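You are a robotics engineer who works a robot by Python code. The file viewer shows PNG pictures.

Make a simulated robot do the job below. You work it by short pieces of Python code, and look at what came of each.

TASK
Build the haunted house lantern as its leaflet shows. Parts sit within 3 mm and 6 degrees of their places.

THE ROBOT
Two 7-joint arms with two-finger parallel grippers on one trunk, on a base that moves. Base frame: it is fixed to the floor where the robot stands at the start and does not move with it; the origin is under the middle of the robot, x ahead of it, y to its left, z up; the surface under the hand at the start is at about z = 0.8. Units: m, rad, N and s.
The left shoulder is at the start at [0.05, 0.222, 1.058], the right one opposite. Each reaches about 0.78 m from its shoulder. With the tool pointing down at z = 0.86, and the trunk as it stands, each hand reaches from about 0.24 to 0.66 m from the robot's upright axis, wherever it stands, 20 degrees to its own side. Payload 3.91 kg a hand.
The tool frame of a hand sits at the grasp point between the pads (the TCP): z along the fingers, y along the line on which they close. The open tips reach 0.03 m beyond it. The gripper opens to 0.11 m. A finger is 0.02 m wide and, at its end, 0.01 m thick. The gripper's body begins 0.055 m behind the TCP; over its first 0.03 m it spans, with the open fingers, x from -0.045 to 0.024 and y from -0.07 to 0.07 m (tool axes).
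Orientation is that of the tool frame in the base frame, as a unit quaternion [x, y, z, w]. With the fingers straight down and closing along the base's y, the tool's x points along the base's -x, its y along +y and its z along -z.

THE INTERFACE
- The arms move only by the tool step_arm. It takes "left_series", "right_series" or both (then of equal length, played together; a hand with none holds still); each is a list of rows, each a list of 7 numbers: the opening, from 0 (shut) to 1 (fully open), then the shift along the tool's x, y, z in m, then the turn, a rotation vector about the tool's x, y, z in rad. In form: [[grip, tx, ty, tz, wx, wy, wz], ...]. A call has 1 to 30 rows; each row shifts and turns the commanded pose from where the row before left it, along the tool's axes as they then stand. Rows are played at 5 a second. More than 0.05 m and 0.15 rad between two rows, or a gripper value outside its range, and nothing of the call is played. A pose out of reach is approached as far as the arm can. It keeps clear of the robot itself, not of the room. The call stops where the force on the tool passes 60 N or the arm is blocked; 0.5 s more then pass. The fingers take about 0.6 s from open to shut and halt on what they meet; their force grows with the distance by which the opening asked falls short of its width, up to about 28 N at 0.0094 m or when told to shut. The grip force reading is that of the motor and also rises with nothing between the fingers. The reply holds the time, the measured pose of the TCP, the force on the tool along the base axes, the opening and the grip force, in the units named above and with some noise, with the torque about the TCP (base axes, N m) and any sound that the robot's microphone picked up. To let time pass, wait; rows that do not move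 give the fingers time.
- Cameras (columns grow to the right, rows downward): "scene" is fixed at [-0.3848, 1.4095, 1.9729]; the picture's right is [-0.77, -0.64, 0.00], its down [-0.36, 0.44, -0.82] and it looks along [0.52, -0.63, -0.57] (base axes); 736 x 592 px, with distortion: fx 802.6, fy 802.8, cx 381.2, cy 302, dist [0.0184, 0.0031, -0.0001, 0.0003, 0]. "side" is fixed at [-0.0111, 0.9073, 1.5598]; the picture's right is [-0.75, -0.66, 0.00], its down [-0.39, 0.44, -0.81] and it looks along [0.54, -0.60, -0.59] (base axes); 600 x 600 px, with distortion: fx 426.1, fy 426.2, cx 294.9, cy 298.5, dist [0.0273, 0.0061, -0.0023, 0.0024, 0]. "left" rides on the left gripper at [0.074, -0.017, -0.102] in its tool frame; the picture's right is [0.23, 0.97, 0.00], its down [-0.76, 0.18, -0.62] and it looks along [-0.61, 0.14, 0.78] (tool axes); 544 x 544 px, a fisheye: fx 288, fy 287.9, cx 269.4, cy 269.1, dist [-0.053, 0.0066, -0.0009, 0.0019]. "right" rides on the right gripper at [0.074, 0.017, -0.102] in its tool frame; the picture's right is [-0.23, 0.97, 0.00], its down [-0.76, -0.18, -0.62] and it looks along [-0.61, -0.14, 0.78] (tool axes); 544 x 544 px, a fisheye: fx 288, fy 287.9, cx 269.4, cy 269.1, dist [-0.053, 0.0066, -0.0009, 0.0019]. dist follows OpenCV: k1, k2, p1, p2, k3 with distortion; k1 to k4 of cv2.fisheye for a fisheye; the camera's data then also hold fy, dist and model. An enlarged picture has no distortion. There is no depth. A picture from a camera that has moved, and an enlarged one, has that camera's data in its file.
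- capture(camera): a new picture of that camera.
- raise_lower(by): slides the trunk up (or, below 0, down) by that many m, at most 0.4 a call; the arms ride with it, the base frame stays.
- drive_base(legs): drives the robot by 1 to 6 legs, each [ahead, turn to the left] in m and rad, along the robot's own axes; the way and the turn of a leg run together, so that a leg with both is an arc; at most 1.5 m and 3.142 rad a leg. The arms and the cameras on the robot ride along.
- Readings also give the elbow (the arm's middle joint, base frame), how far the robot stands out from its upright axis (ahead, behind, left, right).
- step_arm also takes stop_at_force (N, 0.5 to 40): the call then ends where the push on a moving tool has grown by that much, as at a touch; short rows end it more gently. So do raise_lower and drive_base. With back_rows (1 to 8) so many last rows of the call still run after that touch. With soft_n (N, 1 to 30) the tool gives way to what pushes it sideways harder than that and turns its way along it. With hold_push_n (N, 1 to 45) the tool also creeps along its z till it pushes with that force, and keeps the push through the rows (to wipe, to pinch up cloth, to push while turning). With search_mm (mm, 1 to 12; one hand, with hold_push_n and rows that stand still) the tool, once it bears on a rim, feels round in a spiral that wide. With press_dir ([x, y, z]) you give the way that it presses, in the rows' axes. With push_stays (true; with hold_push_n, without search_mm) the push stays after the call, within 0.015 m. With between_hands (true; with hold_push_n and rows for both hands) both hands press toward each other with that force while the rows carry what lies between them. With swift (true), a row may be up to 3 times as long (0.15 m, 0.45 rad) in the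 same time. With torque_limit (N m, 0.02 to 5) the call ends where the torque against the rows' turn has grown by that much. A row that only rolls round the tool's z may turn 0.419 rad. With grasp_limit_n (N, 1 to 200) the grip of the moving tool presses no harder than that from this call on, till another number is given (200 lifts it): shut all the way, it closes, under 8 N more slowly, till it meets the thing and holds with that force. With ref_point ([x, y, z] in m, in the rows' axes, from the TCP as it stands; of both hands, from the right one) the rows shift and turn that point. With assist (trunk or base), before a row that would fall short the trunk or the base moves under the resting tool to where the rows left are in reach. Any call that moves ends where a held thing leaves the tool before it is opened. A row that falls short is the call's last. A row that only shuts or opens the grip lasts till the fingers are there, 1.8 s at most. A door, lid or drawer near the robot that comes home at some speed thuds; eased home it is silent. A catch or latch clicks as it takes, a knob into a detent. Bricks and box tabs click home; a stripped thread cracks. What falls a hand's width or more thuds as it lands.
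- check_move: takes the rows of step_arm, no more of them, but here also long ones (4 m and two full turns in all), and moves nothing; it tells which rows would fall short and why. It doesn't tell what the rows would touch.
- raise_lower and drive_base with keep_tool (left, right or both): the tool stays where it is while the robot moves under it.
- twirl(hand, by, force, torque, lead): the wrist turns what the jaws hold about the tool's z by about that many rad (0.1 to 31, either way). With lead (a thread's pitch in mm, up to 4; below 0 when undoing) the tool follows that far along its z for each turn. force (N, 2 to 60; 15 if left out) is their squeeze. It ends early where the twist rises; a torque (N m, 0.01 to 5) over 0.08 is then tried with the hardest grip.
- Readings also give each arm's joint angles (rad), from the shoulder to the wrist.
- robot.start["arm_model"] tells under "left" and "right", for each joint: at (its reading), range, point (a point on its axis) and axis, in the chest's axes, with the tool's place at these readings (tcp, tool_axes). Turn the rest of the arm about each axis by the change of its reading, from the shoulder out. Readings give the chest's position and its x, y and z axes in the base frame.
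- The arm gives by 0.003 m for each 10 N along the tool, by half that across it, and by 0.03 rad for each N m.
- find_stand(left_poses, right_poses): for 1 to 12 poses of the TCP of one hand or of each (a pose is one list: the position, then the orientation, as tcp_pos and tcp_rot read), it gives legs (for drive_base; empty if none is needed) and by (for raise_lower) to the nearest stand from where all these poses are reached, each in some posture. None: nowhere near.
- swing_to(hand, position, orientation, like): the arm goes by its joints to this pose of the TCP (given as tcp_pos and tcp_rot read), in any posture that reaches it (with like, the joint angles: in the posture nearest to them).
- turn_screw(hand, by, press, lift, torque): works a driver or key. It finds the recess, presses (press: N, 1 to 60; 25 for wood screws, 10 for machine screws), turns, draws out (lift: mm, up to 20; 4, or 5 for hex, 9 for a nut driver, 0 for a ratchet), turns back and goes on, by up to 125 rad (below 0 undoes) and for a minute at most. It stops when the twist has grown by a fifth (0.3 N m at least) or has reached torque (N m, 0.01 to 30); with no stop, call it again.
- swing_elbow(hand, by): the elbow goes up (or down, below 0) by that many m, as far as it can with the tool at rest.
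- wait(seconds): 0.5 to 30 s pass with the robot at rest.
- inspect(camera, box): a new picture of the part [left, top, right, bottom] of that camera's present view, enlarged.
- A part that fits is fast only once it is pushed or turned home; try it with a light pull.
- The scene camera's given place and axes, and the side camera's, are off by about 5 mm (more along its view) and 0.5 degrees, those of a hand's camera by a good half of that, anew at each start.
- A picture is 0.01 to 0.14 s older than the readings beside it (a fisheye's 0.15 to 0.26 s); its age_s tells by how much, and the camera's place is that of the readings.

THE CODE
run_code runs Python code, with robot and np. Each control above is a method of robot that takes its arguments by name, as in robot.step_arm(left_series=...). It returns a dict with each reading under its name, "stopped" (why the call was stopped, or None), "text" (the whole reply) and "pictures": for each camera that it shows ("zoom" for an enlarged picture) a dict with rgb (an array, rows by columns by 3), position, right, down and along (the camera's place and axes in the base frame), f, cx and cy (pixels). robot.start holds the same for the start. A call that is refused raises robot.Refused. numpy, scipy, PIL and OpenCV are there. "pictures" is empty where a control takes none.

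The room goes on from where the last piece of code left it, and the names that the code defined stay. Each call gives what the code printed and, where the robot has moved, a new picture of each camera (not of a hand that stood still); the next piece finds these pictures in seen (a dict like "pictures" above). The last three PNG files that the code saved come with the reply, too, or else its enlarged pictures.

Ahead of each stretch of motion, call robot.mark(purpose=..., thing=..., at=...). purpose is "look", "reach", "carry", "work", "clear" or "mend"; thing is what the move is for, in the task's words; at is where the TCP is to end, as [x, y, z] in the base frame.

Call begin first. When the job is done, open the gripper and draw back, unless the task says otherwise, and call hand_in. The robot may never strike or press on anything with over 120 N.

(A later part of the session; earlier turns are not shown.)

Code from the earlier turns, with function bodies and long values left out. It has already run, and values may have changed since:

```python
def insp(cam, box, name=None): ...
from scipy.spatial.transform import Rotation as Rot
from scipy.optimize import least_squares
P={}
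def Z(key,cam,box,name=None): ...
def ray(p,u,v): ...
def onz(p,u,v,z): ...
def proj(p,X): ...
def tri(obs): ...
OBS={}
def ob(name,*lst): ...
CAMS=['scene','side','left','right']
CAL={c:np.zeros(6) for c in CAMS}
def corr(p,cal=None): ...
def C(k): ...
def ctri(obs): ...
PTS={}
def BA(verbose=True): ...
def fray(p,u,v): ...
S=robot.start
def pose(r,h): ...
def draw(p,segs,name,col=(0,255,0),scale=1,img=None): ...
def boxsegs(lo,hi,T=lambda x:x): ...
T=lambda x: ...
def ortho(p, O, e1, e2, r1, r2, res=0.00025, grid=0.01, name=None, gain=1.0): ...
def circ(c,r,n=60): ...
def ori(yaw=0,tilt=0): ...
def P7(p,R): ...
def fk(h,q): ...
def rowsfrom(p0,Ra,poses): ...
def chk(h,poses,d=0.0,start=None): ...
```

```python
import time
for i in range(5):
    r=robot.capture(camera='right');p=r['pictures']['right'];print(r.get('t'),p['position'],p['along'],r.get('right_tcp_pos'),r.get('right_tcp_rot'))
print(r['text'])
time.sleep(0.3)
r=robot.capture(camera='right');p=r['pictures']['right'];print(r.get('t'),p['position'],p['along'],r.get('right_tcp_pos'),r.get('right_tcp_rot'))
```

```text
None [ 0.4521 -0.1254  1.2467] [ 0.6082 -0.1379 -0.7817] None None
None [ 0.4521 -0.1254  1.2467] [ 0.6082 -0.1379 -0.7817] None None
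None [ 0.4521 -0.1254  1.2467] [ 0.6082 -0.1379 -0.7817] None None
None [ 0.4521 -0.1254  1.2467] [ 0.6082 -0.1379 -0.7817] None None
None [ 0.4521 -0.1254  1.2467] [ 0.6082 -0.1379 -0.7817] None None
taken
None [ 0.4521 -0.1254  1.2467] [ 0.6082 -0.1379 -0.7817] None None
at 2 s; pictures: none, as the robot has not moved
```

```python
GRP={}
def gkey(p): return (p['cam'],)+tuple(np.round(p['position'],4))+tuple(np.round(p['along'],4)) if p['cam'] in('left','right') else None
CAMT={'left':np.array([.074,-.017,-.102]),'right':np.array([.074,.017,-.102])}
def camR(p):
    R=np.stack([p['right'],p['down'],p['along']],1).astype(float);U,_,Vt=np.linalg.svd(R);return U@Vt
def cam_in_tool(h):
    c=CAMT[h];s=-1 if h=='left' else 1
    hd=np.array([c[0],c[1],0]);hd/=np.linalg.norm(hd)
    return hd
RCT={}
for h in ['left','right']:
    RCT[h]=pose(S,h)[1].as_matrix().T@camR(S['pictures'][h]);print(h,RCT[h].T, pose(S,h)[1].inv().apply(S['pictures'][h]['position']-pose(S,h)[0]))
def corr(p,cal=None,grp=None):
    c=(cal or CAL)[p['cam']];R=camR(p);o=np.array(p['position'],float)
    g=(GRP if grp is None else grp).get(gkey(p))
    if g is not None:
        t=o-R@RCT[p['cam']].T@CAMT[p['cam']];Rg=Rot.from_rotvec(g[3:]).as_matrix()
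        o=t+g[:3]+Rg@(o-t);R=Rg@R
    q=dict(p);q['position']=o+R@c[:3];q['right'],q['down'],q['along']=(R@Rot.from_rotvec(c[3:]).as_matrix()).T
    return q
DIST=[('sc_nr','sc_nl',.183),('sc_fr','sc_fl',.183),('sc_nr','sc_fr',.143),('sc_nl','sc_fl',.143),('sc_nr','sc_fl',np.hypot(.183,.143)),('sc_nl','sc_fr',np.hypot(.183,.143))]
SAMEZ=[['sc_nr','sc_nl','sc_fr','sc_fl'],['A_nl','A_nr','A_fl','A_fr','B_nl','B_nr','B_fl'],['mat_nr','mat_fr']]
ZPRI={'A_nl':(0.820,0.001),'mat_nr':(0.801,0.0015)}
EXTRA=[]
def BA(verbose=True,show=None):
    names=list(OBS);ni={n:i for i,n in enumerate(names)}
    X0=[PTS[n] if n in PTS else ctri(OBS[n])[0] for n in names]
    keys=sorted({k for n in names for k,_,_ in OBS[n]});ki={k:i for i,k in enumerate(keys)}
    gs=sorted({gkey(P[k]) for k in keys if gkey(P[k])});gi={g:i for i,g in enumerate(gs)}
    x0=np.concatenate([CAL[c] for c in CAMS]+[GRP.get(g,np.zeros(6)) for g in gs]+X0);n0=24+6*len(gs)
    KR=np.array([camR(P[k]) for k in keys]);KO=np.array([P[k]['position'] for k in keys],float)
    KT=np.array([KO[i]-(KR[i]@RCT[P[k]['cam']].T@CAMT[P[k]['cam']] if gkey(P[k]) else 0) for i,k in enumerate(keys)])
    KC=np.array([CAMS.index(P[k]['cam']) for k in keys]);KG=np.array([gi.get(gkey(P[k]),len(gs)) for k in keys])
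    ok=np.array([ki[k] for n in names for k,_,_ in OBS[n]]);on=np.array([ni[n] for n in names for _ in OBS[n]])
    od=np.array([[(u-P[k]['cx'])/P[k]['f'],(v-P[k]['cy'])/P[k]['f'],1] for n in names for k,u,v in OBS[n]]);od/=np.linalg.norm(od,axis=1)[:,None]
    sg=np.array([0.0003 if gkey(P[k]) else 0.0004 for n in names for k,u,v in OBS[n]])
    sc=np.array([[.003,.003,.008,.006,.006,.006]]*2+[[.002,.002,.003,.0035,.0035,.0035]]*2)
    def f(x,rep=False):
        cal=x[:24].reshape(4,6);g=np.vstack([x[24:n0].reshape(-1,6),np.zeros(6)]);X=x[n0:].reshape(-1,3)
        Rg=Rot.from_rotvec(g[:,3:]).as_matrix()[KG];o=KT+g[KG,:3]+np.einsum('kij,kj->ki',Rg,KO-KT);R=Rg@KR
        o=o+np.einsum('kij,kj->ki',R,cal[KC,:3]);R=R@Rot.from_rotvec(cal[:,3:]).as_matrix()[KC]
        d=np.einsum('kij,kj->ki',R[ok],od);w=X[on]-o[ok];w=w-d*np.sum(w*d,1)[:,None]
        if rep: return np.linalg.norm(w,axis=1)*1000
        e=np.linalg.norm(w,axis=1)/sg;wt=1/np.sqrt(np.sqrt(1+(e/2.5)**2))
        r=[(cal/sc).ravel(),(g[:-1]/[.0004,.0004,.0004,.0015,.0015,.0015]).ravel(),(w*(wt/sg)[:,None]).ravel()]
        r.append([(np.linalg.norm(X[ni[a]]-X[ni[b]])-D)/.00015 for a,b,D in DIST])
        for L in SAMEZ:
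            z=X[[ni[a] for a in L],2];r.append((z-z.mean())/.0001)
        r.append([(X[ni[n],2]-z)/s for n,(z,s) in ZPRI.items()])
        for fn in EXTRA: r.append(np.atleast_1d(fn(lambda n:X[ni[n]],cal)))
        return np.concatenate(r)
    s=least_squares(f,x0,x_scale=0.001,method='lm')
    for i,c in enumerate(CAMS): CAL[c]=s.x[6*i:6*i+6]
    for g,i in gi.items(): GRP[g]=s.x[24+6*i:30+6*i]
    for i,n in enumerate(names): PTS[n]=s.x[n0+3*i:n0+3*i+3]
    e=f(s.x,True);cov=np.linalg.inv(s.jac.T@s.jac);sd=np.sqrt(np.diag(cov))*1000
    for i,n in enumerate(names):
        if (verbose and show is None) or (show and n in show) or e[on==i].max()>1.2: print(n,PTS[n],np.round(sd[n0+3*i:n0+3*i+3],1),np.round(e[on==i],1))
    for i,c in enumerate(CAMS): print(c,np.round(CAL[c][:3]*1000,2),np.round(np.degrees(CAL[c][3:]),2),'sd',np.round(sd[6*i:6*i+3],1))
    if verbose:
        for g in gs[-4:]: print(g[:4],np.round(GRP[g]*1000,1))
BA()
```

```text
left [[ 0.2274  0.9738  0.0013]
 [-0.7616  0.1787 -0.623 ]
 [-0.6069  0.1407  0.7822]] [ 0.0747 -0.0173 -0.102 ]
right [[-0.2269  0.9739  0.0015]
 [-0.7609 -0.1763 -0.6245]
 [-0.6079 -0.1428  0.781 ]] [ 0.0747  0.018  -0.0996]
sc_nr [ 0.3824 -0.0953  0.8124] [1.7 1.4 0.8] [0.1 0.1 0.  0.2 0. ]
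sc_nl [0.3871 0.0877 0.8124] [1.6 1.4 0.8] [0.1 0.2 0.3 0.3 0.1 0. ]
sc_fr [ 0.5254 -0.099   0.8124] [1.7 1.4 0.8] [0.2 0.1 0.2 0.  0.1]
sc_fl [0.53   0.0839 0.8124] [1.6 1.4 0.8] [0.2 0.4 0.2 0.3 0.2]
A_nl [0.3882 0.2659 0.8198] [1.6 1.4 0.8] [0.3 0.1 1.  0.5 0.1]
A_nr [0.3848 0.1264 0.8198] [1.6 1.4 0.8] [0.6 0.3 0.3 0.8]
A_fl [0.5774 0.2618 0.8198] [1.6 1.5 0.8] [0.3 0.5 0.1 0.2]
A_fr [0.5737 0.1219 0.8198] [1.6 1.5 0.8] [0.4 0.7 0. ]
finB [0.5592 0.1924 0.9399] [1.5 1.4 0.8] [0.4 0.4 0.2 0.9]
finF [0.5073 0.1938 0.9398] [1.5 1.4 0.8] [0.6 0.3 0.4 0.4]
B_nl [ 0.3773 -0.1603  0.8198] [1.7 1.4 0.8] [0.5 0.3 0.5 0.4]
B_nr [ 0.3756 -0.2264  0.8198] [1.8 1.4 0.8] [0.1 0.3 0.2 0.3]
B_fl [ 0.5671 -0.1658  0.8198] [1.7 1.5 0.8] [0.4 0.3 0.4]
treetip [ 0.5498 -0.197   0.9164] [1.7 1.5 0.9] [0.1 0.3 0.2 0.6 0.5]
chim [ 0.6467 -0.2737  0.8779] [1.8 1.6 1. ] [0.4 0.2 0.2 0.1 0.1]
tea [0.8305 0.3193 0.8338] [1.8 1.7 1. ] [0.1 0.2 0.1]
mat_nr [0.52   0.3334 0.8017] [1.6 1.5 0.8] [0.3 0.3 0.1 0.3]
E_tl [0.8517 0.2428 1.0659] [4.2 3.7 2.7] [0.2 0.2]
E_tr [ 0.8395 -0.1749  1.066 ] [5.5 6.8 3.6] [1.2 1.2]
E_bl [0.703  0.2461 0.8043] [1.7 1.6 1. ] [0.6 1.8 0.2 0.4]
E_foot [0.8951 0.2413 0.802 ] [4.2 3.6 3.5] [0.1 0.3 0.2 0.3]
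H_tr [0.8694 0.4031 1.0651] [3.6 2.8 2.3] [0. 0.]
H_br [0.7227 0.3938 0.8017] [1.7 1.6 1. ] [0.9 0.6 0.9 0.2]
mat_fr [0.6892 0.3286 0.8017] [1.6 1.6 0.8] [0.1 0.4 0.2 0.4]
roof_nl [ 0.5955 -0.2343  0.8016] [1.8 1.6 1. ] [0.3 0.5 0.3]
roof_fl [ 0.6772 -0.2166  0.8007] [1.8 1.6 1.1] [0.3 0.2 0.2]
roof_nr [ 0.6161 -0.3308  0.801 ] [2.  1.8 1.9] [0.4 0.4]
scene [-1.43 -2.2  -3.77] [0.2  0.02 0.  ] sd [2.2 2.  2.8]
side [2.72 4.79 3.17] [ 0.12 -0.12 -0.03] sd [1.6 1.5 2. ]
left [-0.28  0.45  1.12] [0.09 0.05 0.21] sd [1.4 1.2 1.2]
right [ 0.08  0.41 -0.48] [ 0.34 -0.04  0.08] sd [1.4 1.3 1.3]
('left', np.float64(0.3732), np.float64(0.219), np.float64(1.1926)) [ 0.3 -0.3  0.1 -0.1 -1.1 -0.4]
('left', np.float64(0.5205), np.float64(0.2197), np.float64(1.193)) [-0.3  0.2 -0.1  0.6  1.5 -0. ]
('right', np.float64(0.3033), np.float64(-0.1262), np.float64(1.2475)) [ 0.4  0.  -0.4  0.6  0.6 -0.3]
('right', np.float64(0.4521), np.float64(-0.1254), np.float64(1.2467)) [-0.4 -0.   0.4 -0.3  0.5 -0. ]
at 2 s; pictures: none, as the robot has not moved
```

```python
from scipy.ndimage import gaussian_filter1d
from scipy.spatial.transform import Slerp
CMD={'left':[np.array([0.5946,0.2378,1.0909]),ori(0.26),1.0],'right':[np.array([0.5255,-0.1418,1.1472]),ori(0.18),1.0]}
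LAST={};LOG=[]
def path(h,wps,v=0.04,w=0.12,n=None,blend=0.02,start=None):
    p0,Ra,g0=start or CMD[h]
    ps=[p0];Rs=[Ra];gs=[g0]
    for wp in wps:
        ps.append(np.array(wp[0],float));Rs.append(wp[1] if len(wp)>1 and wp[1] is not None else Rs[-1]);gs.append(wp[2] if len(wp)>2 else gs[-1])
    c=[max(np.linalg.norm(ps[i+1]-ps[i])/v,(Rs[i].inv()*Rs[i+1]).magnitude()/w,1e-3) for i in range(len(wps))]
    s=np.r_[0,np.cumsum(c)];N=600;u=np.linspace(0,s[-1],N)
    q=Slerp(s,Rot.concatenate(Rs))(u).as_quat()
    for i in range(1,N):
        if q[i]@q[i-1]<0:q[i]*=-1
    D=np.column_stack([np.interp(u,s,np.array(ps)[:,k]) for k in range(3)]+[q,np.interp(u,s,gs)])
    if len(wps)>1 and blend>0:
        E=np.vstack([2*D[0]-D[:0:-1],D,2*D[-1]-D[-2::-1]]);D=gaussian_filter1d(E,min(blend/v/s[-1]*N,N/6),axis=0,mode='nearest')[N-1:2*N-1]
    ramp=2.0
    if n is None: n=max(2,int(np.ceil(s[-1]+min(ramp,s[-1]))))
    t=np.linspace(0,n,1000);vel=np.minimum(1,np.minimum(t,n-t)/min(ramp,n/2));a=np.cumsum(vel);a/=a[-1]
    f=np.interp(np.arange(1,n+1),t,a)*(N-1)
    out=[]
    for x in f:
        d=np.array([np.interp(x,np.arange(N),D[:,k]) for k in range(8)]);out.append((d[:3],Rot.from_quat(d[3:7]),float(np.clip(d[7],0,1))))
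    out[-1]=(ps[-1],Rs[-1],gs[-1])
    return out
def rep(r,hs):
    for h in hs:
        p,R=pose(r,h);e=(R*CMD[h][1].inv()).as_rotvec()
        print(h,'t',r['t'],'pos',p,'err mm',np.round((p-CMD[h][0])*1000,1),'rot mrad',np.round(e*1000,1),'F',r[h+'_ft_force'],'T',r[h+'_ft_torque'],'w',r[h+'_gripper_width'],'gf',r[h+'_grip_force'],'q',r[h+'_joint angles'],'chest z',r['chest position'][2])
    if r['stopped']: print('STOPPED',r['stopped'])
    ex=[l for l in r['text'].split('\n') if not l.startswith(('t:','left_','right_','trunk','robot x','stands','chest'))]
    if ex: print(ex)
def play(left=None,right=None,check=True,**kw):
    global LAST
    a={};L={'left':left,'right':right};hs=[h for h in L if L[h]]
    n=max(len(L[h]) for h in hs)
    for h in hs:
        L[h]=L[h]+[L[h][-1]]*(n-len(L[h]));a[h+'_series']=rowsfrom(CMD[h][0],CMD[h][1],L[h])
    if check:
        t=robot.check_move(**a)['text']
        if 'every row is in reach' not in t: print('NOT PLAYED',t);return None
    r=robot.step_arm(**a,**kw);LAST=r;LOG.append(r)
    for h in hs: CMD[h]=list(L[h][-1])
    rep(r,hs)
    if r['stopped']:
        for h in hs: CMD[h][0],CMD[h][1]=pose(r,h)
    return r
def teagrasp(c):
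    R=ori(0,30);tip=np.array([c[0]+0.006,c[1],0.8118]);return tip-R.apply([0,0,.03]),R
g,R=teagrasp(PTS['tea']);zt=R.apply([0,0,1])
robot.mark(purpose='reach',thing='tealight',at=list(g))
Lp=path('left',[(g-zt*0.21,R,0.56),(g-zt*0.07,R,0.56)])
Rp=path('right',[([0.56,-0.265,1.07],ori(12),0.42)],n=len(Lp))
print(len(Lp))
r=play(Lp,Rp)
```

```text
10
left t 4.3 pos [0.7871 0.3197 0.8993] err mm [0.6 0.4 0.9] rot mrad [0.9 3.6 4.4] F [0.0, -0.4, -1.0] T [0.01, -0.02, 0.01] w 0.0624 gf 0.2 q [1.604, 0.778, -1.621, 1.203, -1.772, 1.084, -2.656] chest z 1.0627
right t 4.3 pos [ 0.5597 -0.2659  1.0705] err mm [-0.3 -0.9  0.5] rot mrad [ 4.4 -3.6  1. ] F [-0.8, -0.4, 0.0] T [-0.03, -0.01, 0.0] w 0.0459 gf 0.0 q [2.218, 0.941, -1.765, 1.712, -1.143, 1.84, -2.553] chest z 1.0627
["left joints allow a turn about the tool's z of: [0.349, -5.76]", "right joints allow a turn about the tool's z of: [5.76, -0.524]"]
at 4 s; pictures: scene, right, left, side
```

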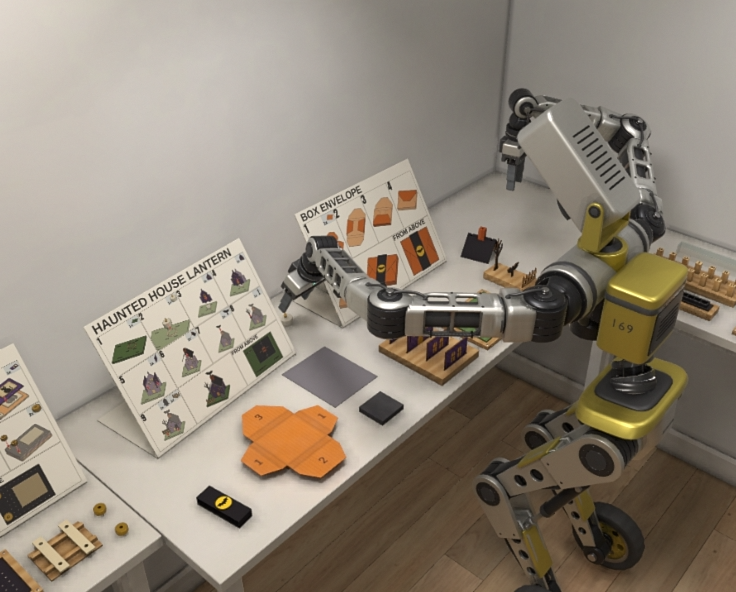

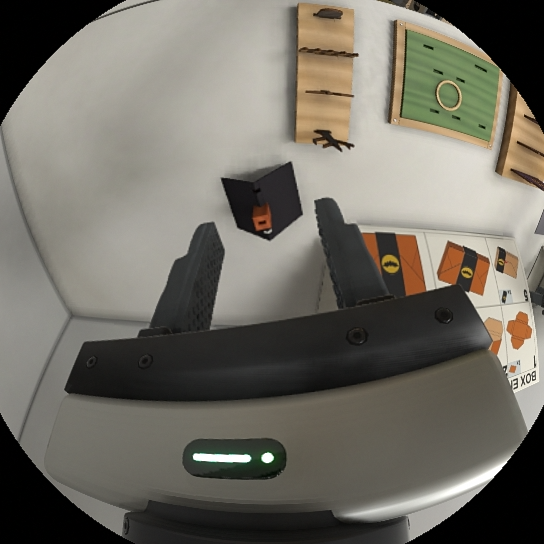

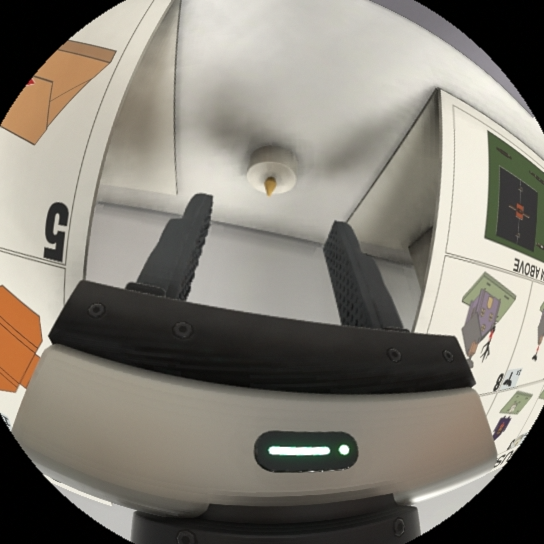

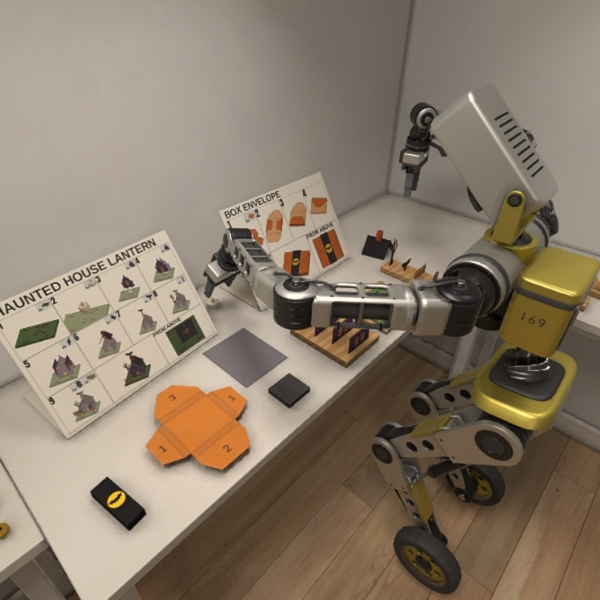

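```python
Z('l2tea','left',[180,120,365,290])
Z('d2tea','side',[185,255,255,325])
Z('r2base','right',[380,15,515,160],'c.png')
def fingers(h,r=None,w=None):
    r=r or LAST;p,R=pose(r,h);w=r[h+'_gripper_width'] if w is None else w;T=lambda x:R.apply(x)+p
    return boxsegs([-.01,w/2,0],[.01,w/2+.01,.03],T)+boxsegs([-.01,-w/2-.01,0],[.01,-w/2,.03],T)
t=PTS['tea']
sg=fingers('left')+[circ([t[0],t[1],.8005],.0183),circ([t[0],t[1],.817],.0183),[t]]
draw(C('l2tea'),sg,'a.png',scale=1.6);draw(C('d2tea'),sg,'b.png',scale=1.4);
```

```text
at 4 s; pictures: c.png, a.png, b.png
```

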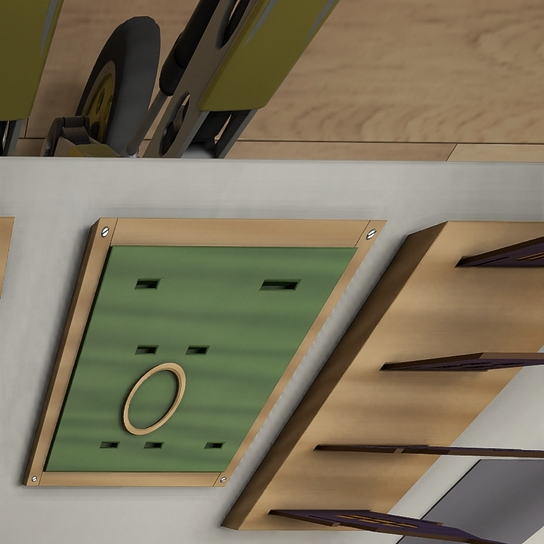

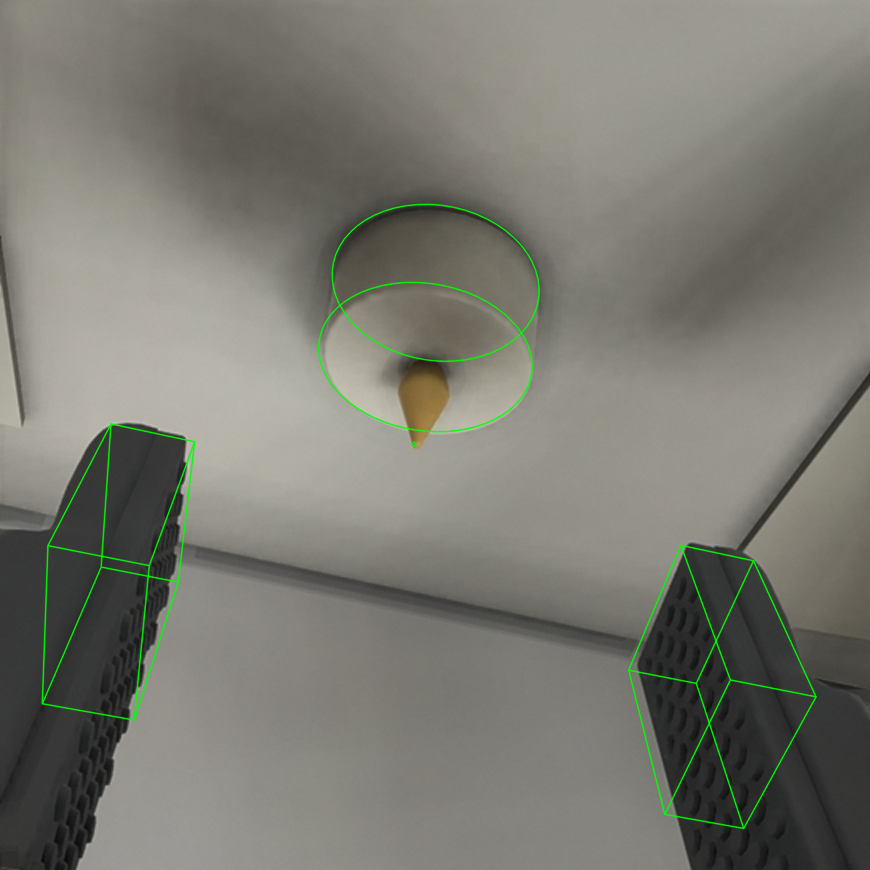

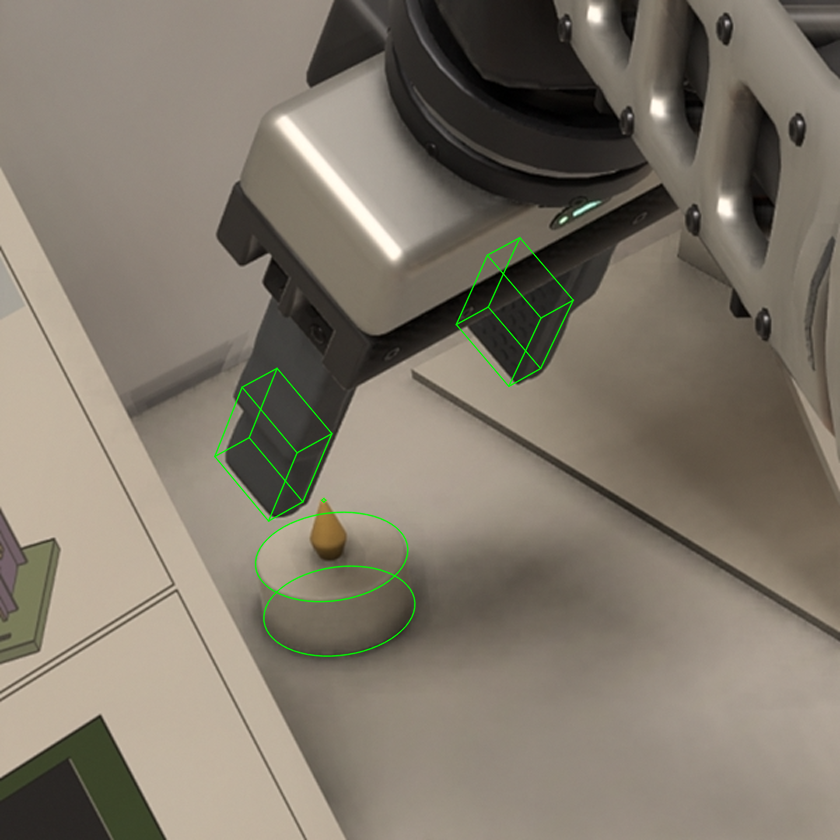

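```python
ob('tea',('l2tea',260.4,279.2))
ob('sc_nr',('r2base',105,231.5));ob('sc_nl',('r2base',371,233.5));ob('sc_fr',('r2base',34.5,479));ob('sc_fl',('r2base',223.5,479.5))
ob('A_nr',('r2base',447,222));ob('A_fr',('r2base',239,530))
BA(show=['tea','sc_nl'])
def resync(h,r=None,kp=1.0,kr=0.7):
    r=r or LAST;p,R=pose(r,h);CMD[h][0]=CMD[h][0]+kp*(p-CMD[h][0]);CMD[h][1]=Rot.from_rotvec(kr*(R*CMD[h][1].inv()).as_rotvec())*CMD[h][1]
resync('left',kp=0.7)
g,R=teagrasp(PTS['tea'])
r=play(path('left',[(g,R,0.56)],v=0.02))
```

```text
sc_nl [0.3864 0.0871 0.8125] [1.3 1.3 0.7] [0.1 0.2 0.2 0.3 0.1 0.1 0.3]
tea [0.8297 0.3189 0.8341] [1.5 1.4 0.9] [0.1 0.2 0.1 0.1]
E_tr [ 0.8391 -0.1757  1.0659] [5.4 6.8 3.5] [1.2 1.2]
E_bl [0.7023 0.2456 0.8044] [1.4 1.3 0.9] [0.6 1.8 0.2 0.4]
scene [-1.13 -2.49 -3.92] [ 0.2   0.04 -0.  ] sd [2.1 2.  2.6]
side [3.14 4.47 3.04] [ 0.1  -0.1  -0.03] sd [1.6 1.5 1.8]
left [-0.84 -0.1   0.54] [0.1  0.08 0.21] sd [1.3 1.1 0.9]
right [-0.38  0.43 -0.43] [ 0.39 -0.07  0.09] sd [1.3 1.2 1.1]
('left', np.float64(0.6723), np.float64(0.3013), np.float64(0.9518)) [-0.  -0.2 -0.1 -0.2  0.1 -0.1]
('right', np.float64(0.3033), np.float64(-0.1262), np.float64(1.2475)) [ 0.3 -0.  -0.2  1.   0.6  0.2]
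('right', np.float64(0.4521), np.float64(-0.1254), np.float64(1.2467)) [-0.5 -0.   0.4 -0.1  0.9  0.3]
('right', np.float64(0.4835), np.float64(-0.2642), np.float64(1.1698)) [ 0.3  0.1 -0.2 -0.5 -0.4 -0.8]
left t 6.0 pos [0.8205 0.3185 0.8366] err mm [-0.2 -0.4 -1.2] rot mrad [-2.3 -2.8 -6.8] F [0.6, -0.1, 0.0] T [-0.01, 0.01, 0.02] w 0.0624 gf 0.2 q [1.475, 0.642, -1.616, 0.948, -1.754, 0.941, -2.773] chest z 1.0627
["left joints allow a turn about the tool's z of: [0.175, -5.76]"]
at 6 s; pictures: scene, left, side
```

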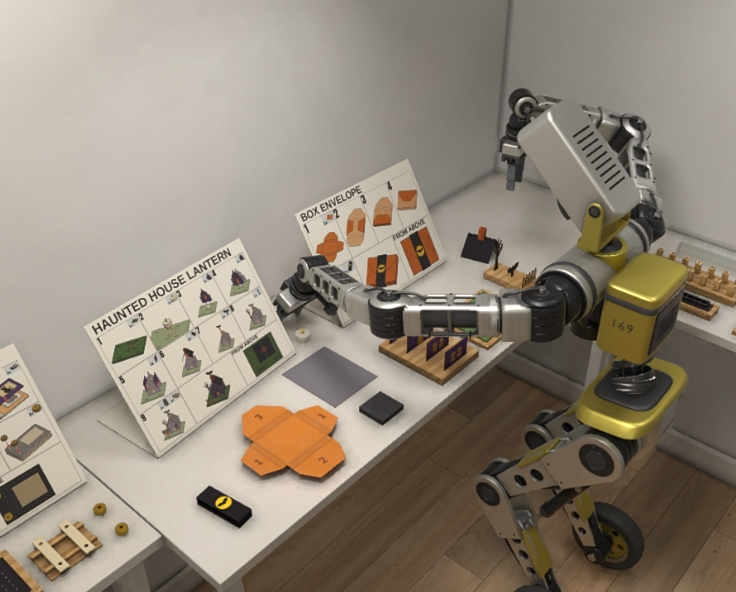

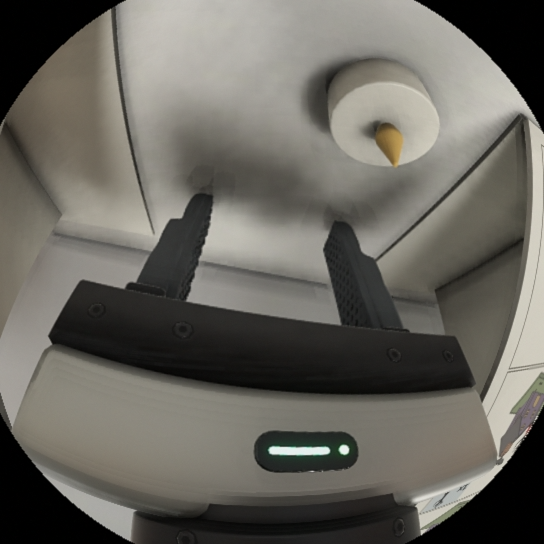

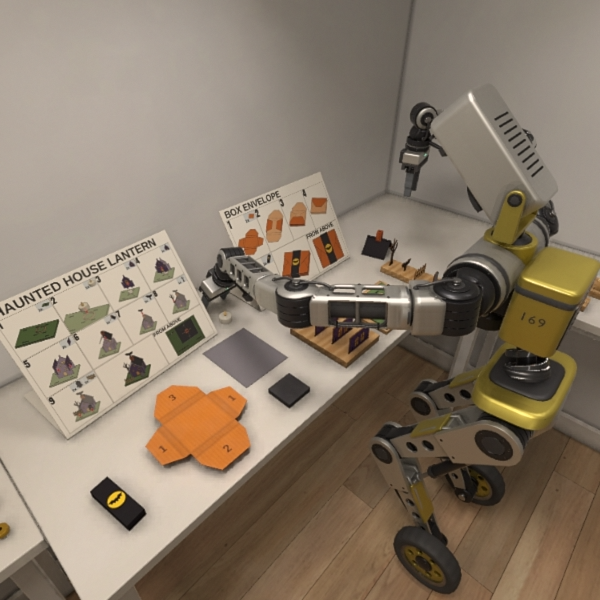

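```python
Z('l3tea','left',[310,40,460,190],'a.png')
Z('d3tea','side',[195,280,255,340],'b.png')
Z('s3tea','scene',[265,295,345,360],'c.png')
print(LAST['text'])
```

```text
t: 6.0
left_tcp_pos: [0.8205, 0.3185, 0.8366]
left_tcp_rot: [0.003, 0.965, -0.002, 0.26]
left_ft_force: [0.6, -0.1, 0.0]
left_ft_torque: [-0.01, 0.01, 0.02]
left_gripper_width: 0.0624
left_grip_force: 0.2
left_joint angles: [1.475, 0.642, -1.616, 0.948, -1.754, 0.941, -2.773]
left_elbow: [0.4452, 0.3855, 1.038]
right_tcp_pos: [0.5598, -0.2659, 1.0706]
right_tcp_rot: [-0.105, 0.994, 0.002, 0.002]
right_ft_force: [0.2, 0.2, 0.5]
right_ft_torque: [-0.05, 0.0, 0.07]
right_gripper_width: 0.0459
right_grip_force: 0.0
right_joint angles: [2.218, 0.941, -1.765, 1.712, -1.143, 1.84, -2.553]
right_elbow: [0.3539, -0.4505, 1.1755]
left joints allow a turn about the tool's z of: [0.175, -5.76]
trunk travel left (down, up): [-0.304, 0.178]
robot x, y, heading: [0.149, 0.001, 0.004]
stands out: [0.697, 0.293, 0.443, 0.518]
chest position: [0.1489, -0.0007, 1.0627]
chest axes: [[1.0, 0.0031, 0.0], [-0.0031, 1.0, 0.0], [0.0, 0.0, 1.0]]
at 6 s; pictures: a.png, b.png, c.png
```

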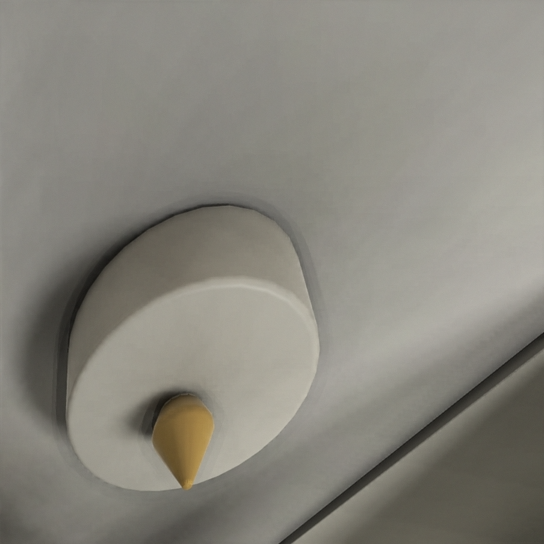

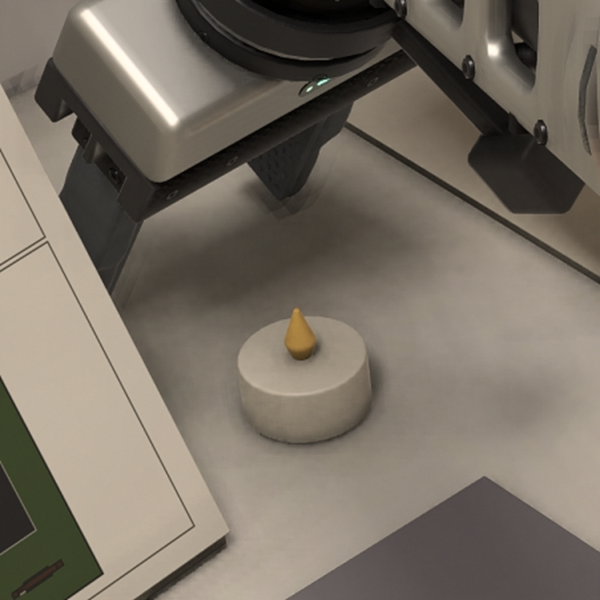

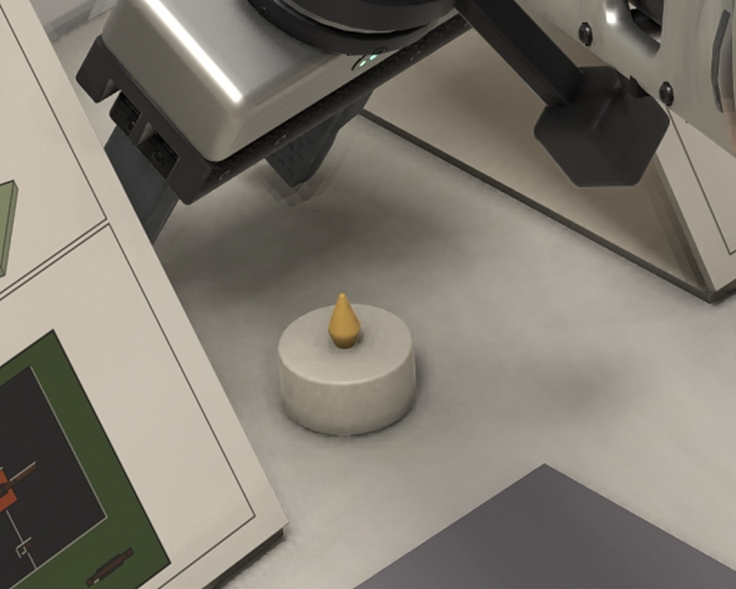

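```python
ob('tea2',('l3tea',187,488),('d3tea',296,308),('s3tea',342,293))
ob('mat_fr',('d3tea',484,476),('s3tea',545,464))
BA(show=['tea','tea2','mat_fr'])
print('H foot',onz(C('l1tea'),335,527,.803),onz(C('l1tea'),470,178,.803),'H edge',ray(C('l1tea'),480,540))
```

```text
tea [0.8297 0.3189 0.8342] [1.5 1.4 0.9] [0.  0.3 0.2 0.1]
E_tr [ 0.8395 -0.1762  1.0657] [5.3 6.7 3.5] [1.2 1.2]
E_bl [0.7024 0.2456 0.8045] [1.4 1.3 0.9] [0.5 1.7 0.2 0.4]
mat_fr [0.6887 0.3282 0.8018] [1.4 1.3 0.7] [0.2 0.6 0.2 0.2 0.4 0.2]
tea2 [0.7518 0.3379 0.8334] [1.3 1.4 0.9] [0.  0.1 0.1]
scene [-1.2  -2.45 -3.89] [ 0.2   0.04 -0.  ] sd [2.1 2.  2.5]
side [3.07 4.64 3.38] [ 0.11 -0.1  -0.03] sd [1.6 1.5 1.7]
left [-0.89 -0.08  0.52] [0.09 0.08 0.22] sd [1.3 1.1 0.9]
right [-0.39  0.48 -0.38] [ 0.39 -0.07  0.09] sd [1.3 1.2 1.1]
('left', np.float64(0.7053), np.float64(0.3013), np.float64(0.8877)) [-0.  0.  0.  0.  0. -0.]
('right', np.float64(0.3033), np.float64(-0.1262), np.float64(1.2475)) [ 0.3 -0.  -0.2  1.   0.6  0.2]
('right', np.float64(0.4521), np.float64(-0.1254), np.float64(1.2467)) [-0.5 -0.   0.4 -0.1  0.9  0.3]
('right', np.float64(0.4835), np.float64(-0.2642), np.float64(1.1698)) [ 0.3  0.  -0.2 -0.5 -0.4 -0.8]
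H foot [0.9097 0.4049 0.803 ] [0.7213 0.3923 0.803 ] H edge (array([0.5208, 0.2191, 1.1925]), array([ 0.6345,  0.4227, -0.6471]))
at 6 s; pictures: none, as the robot has not moved
```

```python
resync('left',kp=0.5,kr=0.5)
g0=CMD['left'][0].copy()
g,R=teagrasp(PTS['tea2']);g=g+[0,0,0.0005]
robot.mark(purpose='mend',thing='tealight',at=list(g))
r=play(path('left',[(g0+[-.04,0,.055],R),(g-zt*0.055,R),(g,R)],v=0.025,blend=0.012))
Z('l4tea','left',[180,130,365,315]);t=PTS['tea2']
sg=fingers('left')+[circ([t[0],t[1],.8005],.0183),circ([t[0],t[1],.817],.0183),[t]]
draw(C('l4tea'),sg,'a.png',scale=1.3)
Z('d4tea','side',[195,280,255,340]);draw(C('d4tea'),sg,'b.png',scale=1.2);
```

```text
left t 8.4 pos [0.744  0.3387 0.8375] err mm [ 1.2  0.8 -0.8] rot mrad [-0.5 -6.6  1.9] F [0.2, 0.1, 0.0] T [0.01, 0.01, 0.01] w 0.0624 gf 0.1 q [1.489, 0.942, -1.646, 1.421, -1.881, 0.965, -2.555] chest z 1.0627
["left joints allow a turn about the tool's z of: [0.349, -5.76]"]
at 8 s; pictures: scene, left, side, a.png, b.png
```

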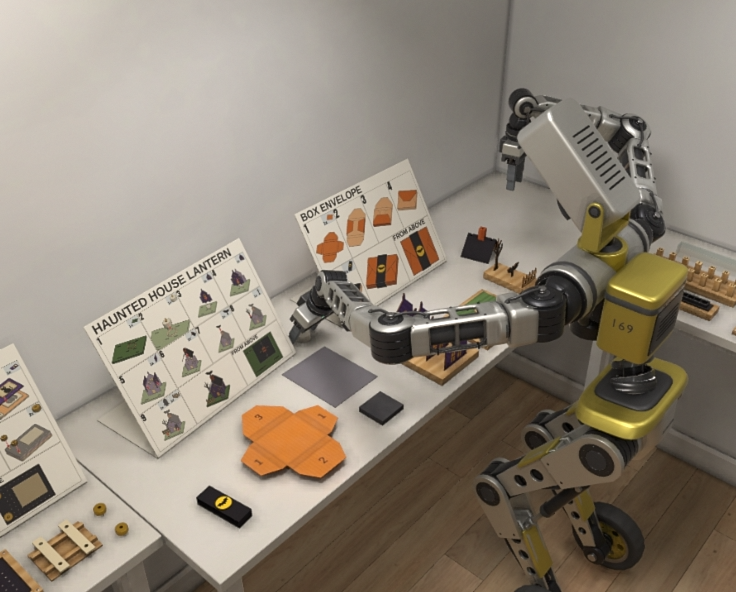

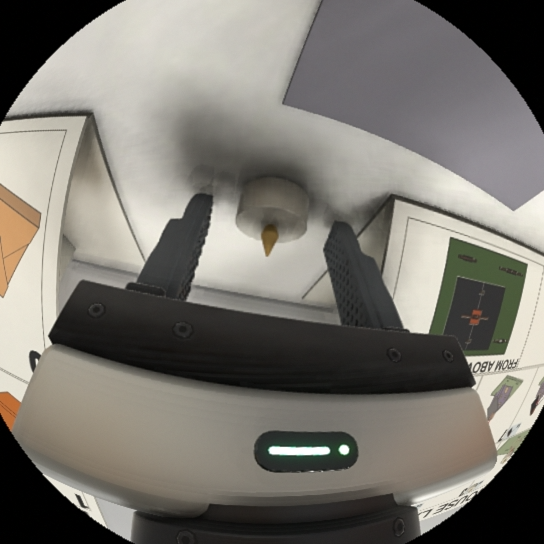

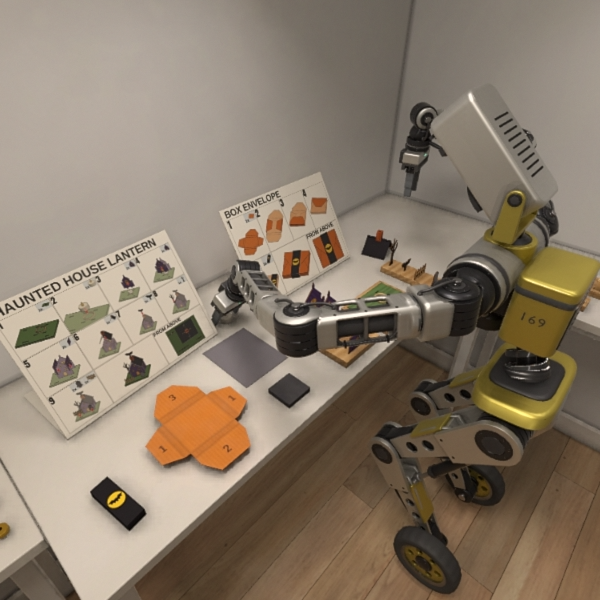

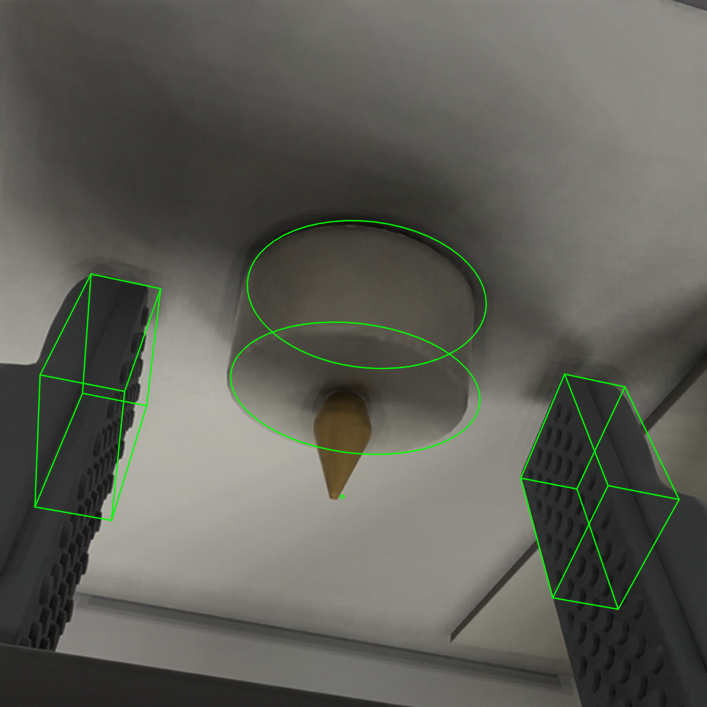

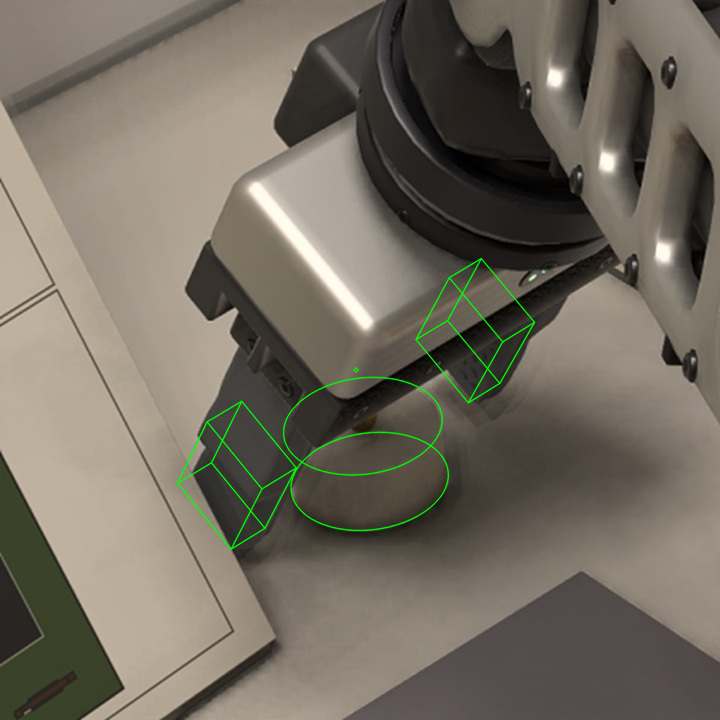

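```python
def grip(h,g,n=1,**kw):
    return play(**{h:[(CMD[h][0],CMD[h][1],g)]*n},check=False,**kw)
robot.mark(purpose='reach',thing='tealight',at=list(CMD['left'][0]))
r=grip('left',0.0,grasp_limit_n=15)
pg,Rg=pose(r,'left');TEA_T=Rg.inv().apply(np.r_[PTS['tea2'][:2],0.8005]-pg);print(TEA_T)
if 0.03<r['left_gripper_width']<0.04:
    robot.mark(purpose='carry',thing='tealight',at=[0.463,-0.015,0.854])
    g0=CMD['left'][0].copy()
    r=play(path('left',[(g0+[-.02,0,.05],),([0.68,0.30,1.01],)],v=0.035))
```

```text
left t 9.9 pos [0.7441 0.339  0.8375] err mm [ 1.3  1.1 -0.8] rot mrad [-0.5 -6.6  1.9] F [0.3, -0.4, -0.1] T [0.02, -0.02, 0.01] w 0.0341 gf 13.1 q [1.489, 0.944, -1.646, 1.421, -1.883, 0.965, -2.555] chest z 1.0627
["left joints allow a turn about the tool's z of: [0.349, -5.76]"]
[ 0.012  -0.0011  0.0358]
left t 12.1 pos [0.677  0.2997 1.0091] err mm [-3.  -0.3 -0.9] rot mrad [-0.5 -6.6  1.9] F [0.4, 0.4, -0.4] T [-0.02, 0.0, 0.0] w 0.0341 gf 13.1 q [1.859, 1.04, -1.578, 1.742, -1.728, 1.381, -2.426] chest z 1.0613
["left joints allow a turn about the tool's z of: [0.524, -5.411]"]
at 12 s; pictures: scene, left, side
```

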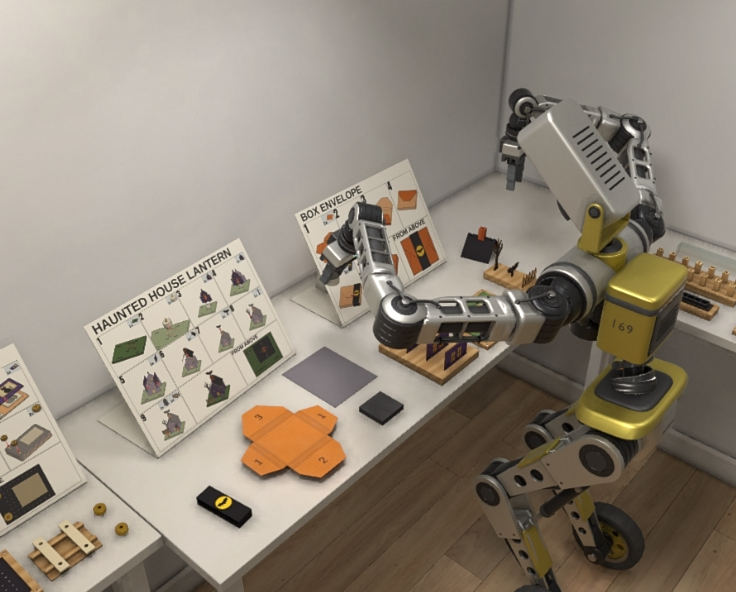

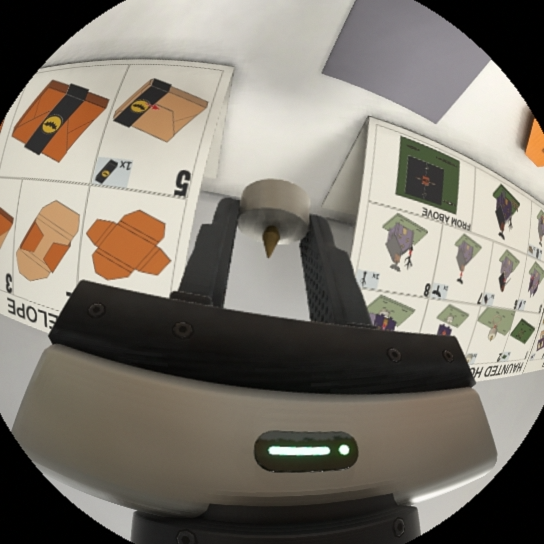

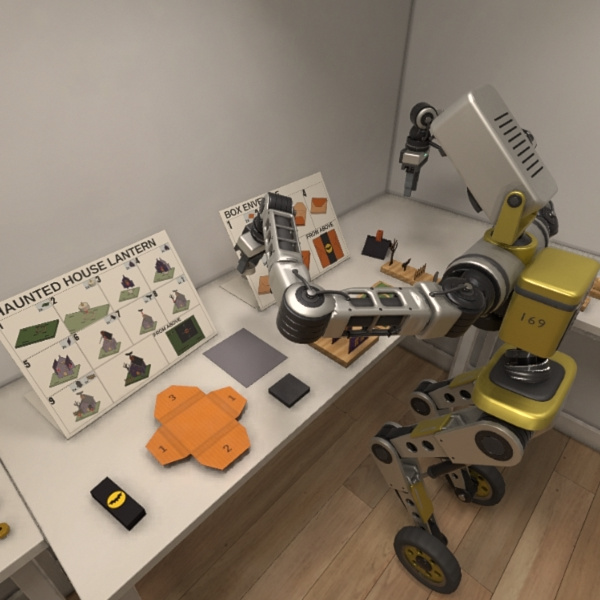

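```python
Z('l5tea','left',[225,165,325,265]);p,R=pose(LAST,'left')
def teaseg(r,T_):
    p,R=pose(r,'left');c=p+R.apply(T_);return [circ(c,.0183),circ(c+[0,0,.0165],.0183),[c+[0,0,.033]]],c
TEA_T[1]=0
draw(C('l5tea'),teaseg(LAST,TEA_T)[0]+fingers('left',w=.0365),'a.png',scale=1.3)
Z('l5L','left',[355,110,544,330])
# leaflet plane
Hb=PTS['H_br'];Ht=PTS['H_tr'];up=(Ht-Hb)/np.linalg.norm(Ht-Hb)
Hbl=onz(C('l5L'),0,0,.8)
Z('s5L','scene',[80,230,305,460]);Hbl=onz(C('s5L'),282,583,0.8017);rt=(Hb-Hbl);rt-=up*(rt@up);rt/=np.linalg.norm(rt)
ortho(C('l5L'),Hb,rt,up,(-.30,0.0),(0,.19),0.0003,grid=0,name='b.png',gain=1.2)
Z('d5L','side',[100,255,215,400])
ortho(C('d5L'),Hb,rt,up,(-.30,0.0),(0,.19),0.0003,grid=0,name='c.png',gain=1.2);
```

```text
at 12 s; pictures: a.png, b.png, c.png
```

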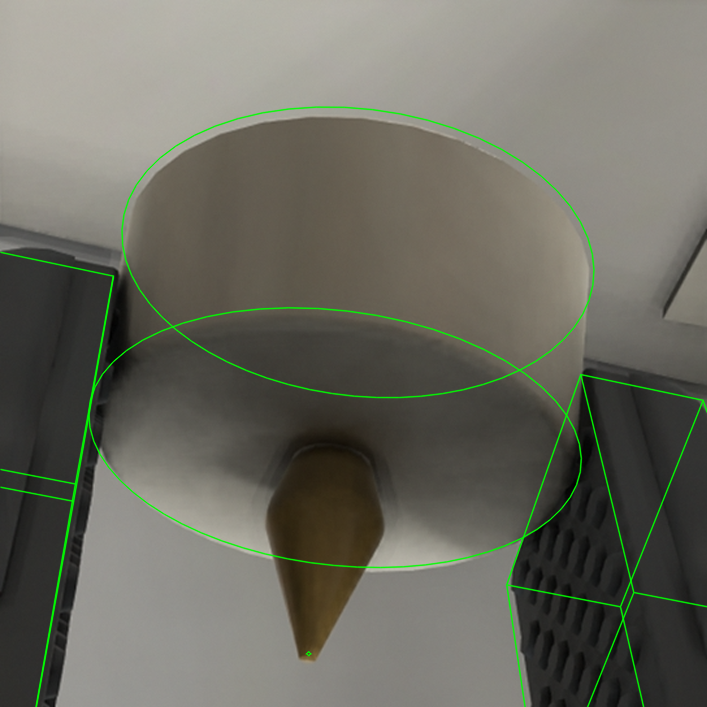

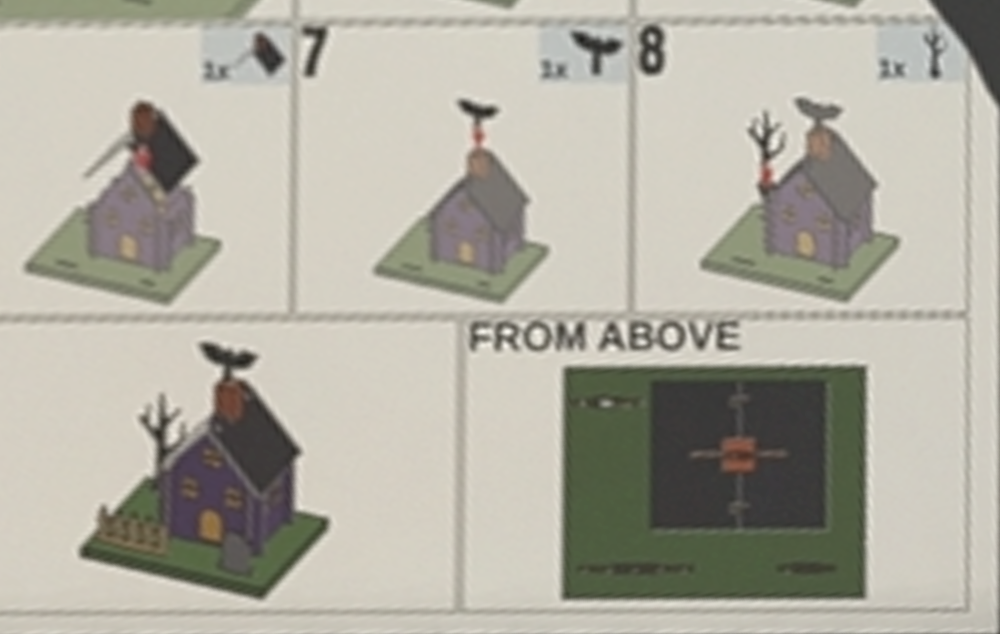

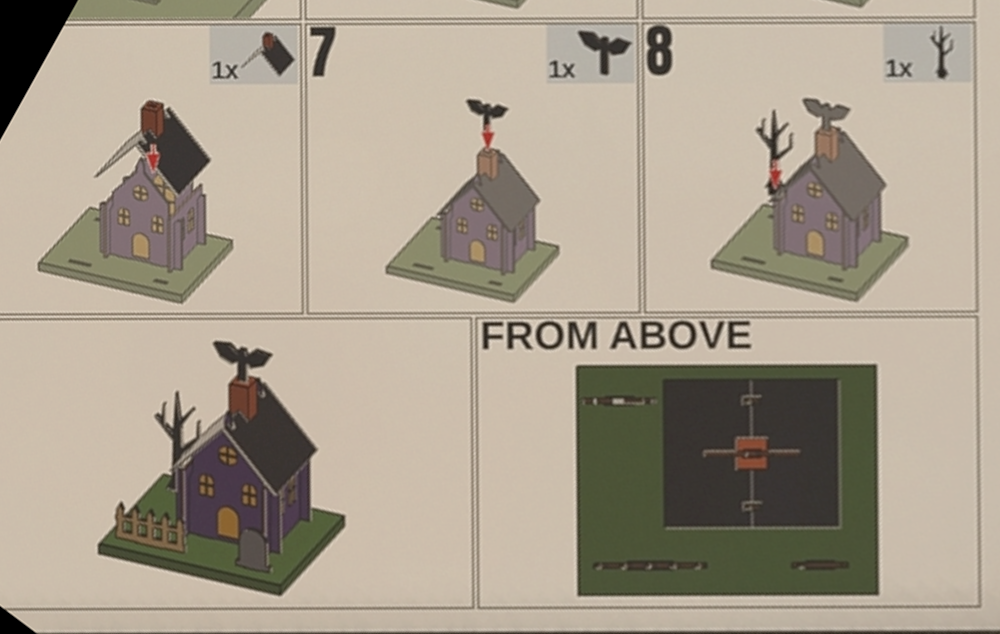

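```python
def after_drive(r,r0):
    global LAST
    c0=np.array(r0['chest position']);c1=np.array(r['chest position'])
    a0=np.arctan2(r0['chest axes'][0][1],r0['chest axes'][0][0]);a1=np.arctan2(r['chest axes'][0][1],r['chest axes'][0][0]);Rz=Rot.from_euler('z',a1-a0)
    for h in CMD:
        CMD[h][1]=Rz*CMD[h][1];CMD[h][0]=pose(r,h)[0]
    LAST=r;LOG.append(r)
robot.mark(purpose='carry',thing='tealight',at=[0.463,-0.015,0.854])
r0=LAST;r=robot.drive_base(legs=[[-0.09,0.0]]);after_drive(r,r0);print(r['text'])
Z('r6base','right',[385,75,520,215],'a.png')
Z('l6A','left',[60,0,260,150],'b.png')
```

```text
t: 13.4
left_tcp_pos: [0.587, 0.2989, 1.0101]
left_tcp_rot: [-0.001, 0.965, 0.0, 0.262]
left_ft_force: [0.4, -0.1, -0.3]
left_ft_torque: [0.0, 0.01, -0.01]
left_gripper_width: 0.0341
left_grip_force: 12.9
left_joint angles: [1.859, 1.04, -1.578, 1.74, -1.728, 1.381, -2.426]
left_elbow: [0.2689, 0.4702, 1.1039]
right_tcp_pos: [0.4689, -0.265, 1.0714]
right_tcp_rot: [-0.105, 0.994, 0.002, 0.003]
right_ft_force: [-0.1, 0.1, 0.8]
right_ft_torque: [0.0, 0.0, -0.02]
right_gripper_width: 0.0459
right_grip_force: 0.1
right_joint angles: [2.224, 0.937, -1.768, 1.71, -1.14, 1.84, -2.553]
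right_elbow: [0.2623, -0.4532, 1.1724]
trunk travel left (down, up): [-0.303, 0.18]
robot x, y, heading: [0.0546, -0.0003, 0.004]
stands out: [0.554, 0.293, 0.531, 0.517]
chest position: [0.0565, 0.0007, 1.0608]
chest axes: [[1.0, 0.0031, 0.0003], [-0.0031, 1.0, 0.0], [-0.0003, 0.0, 1.0]]
at 13 s; pictures: scene, right, left, side, a.png, b.png
```

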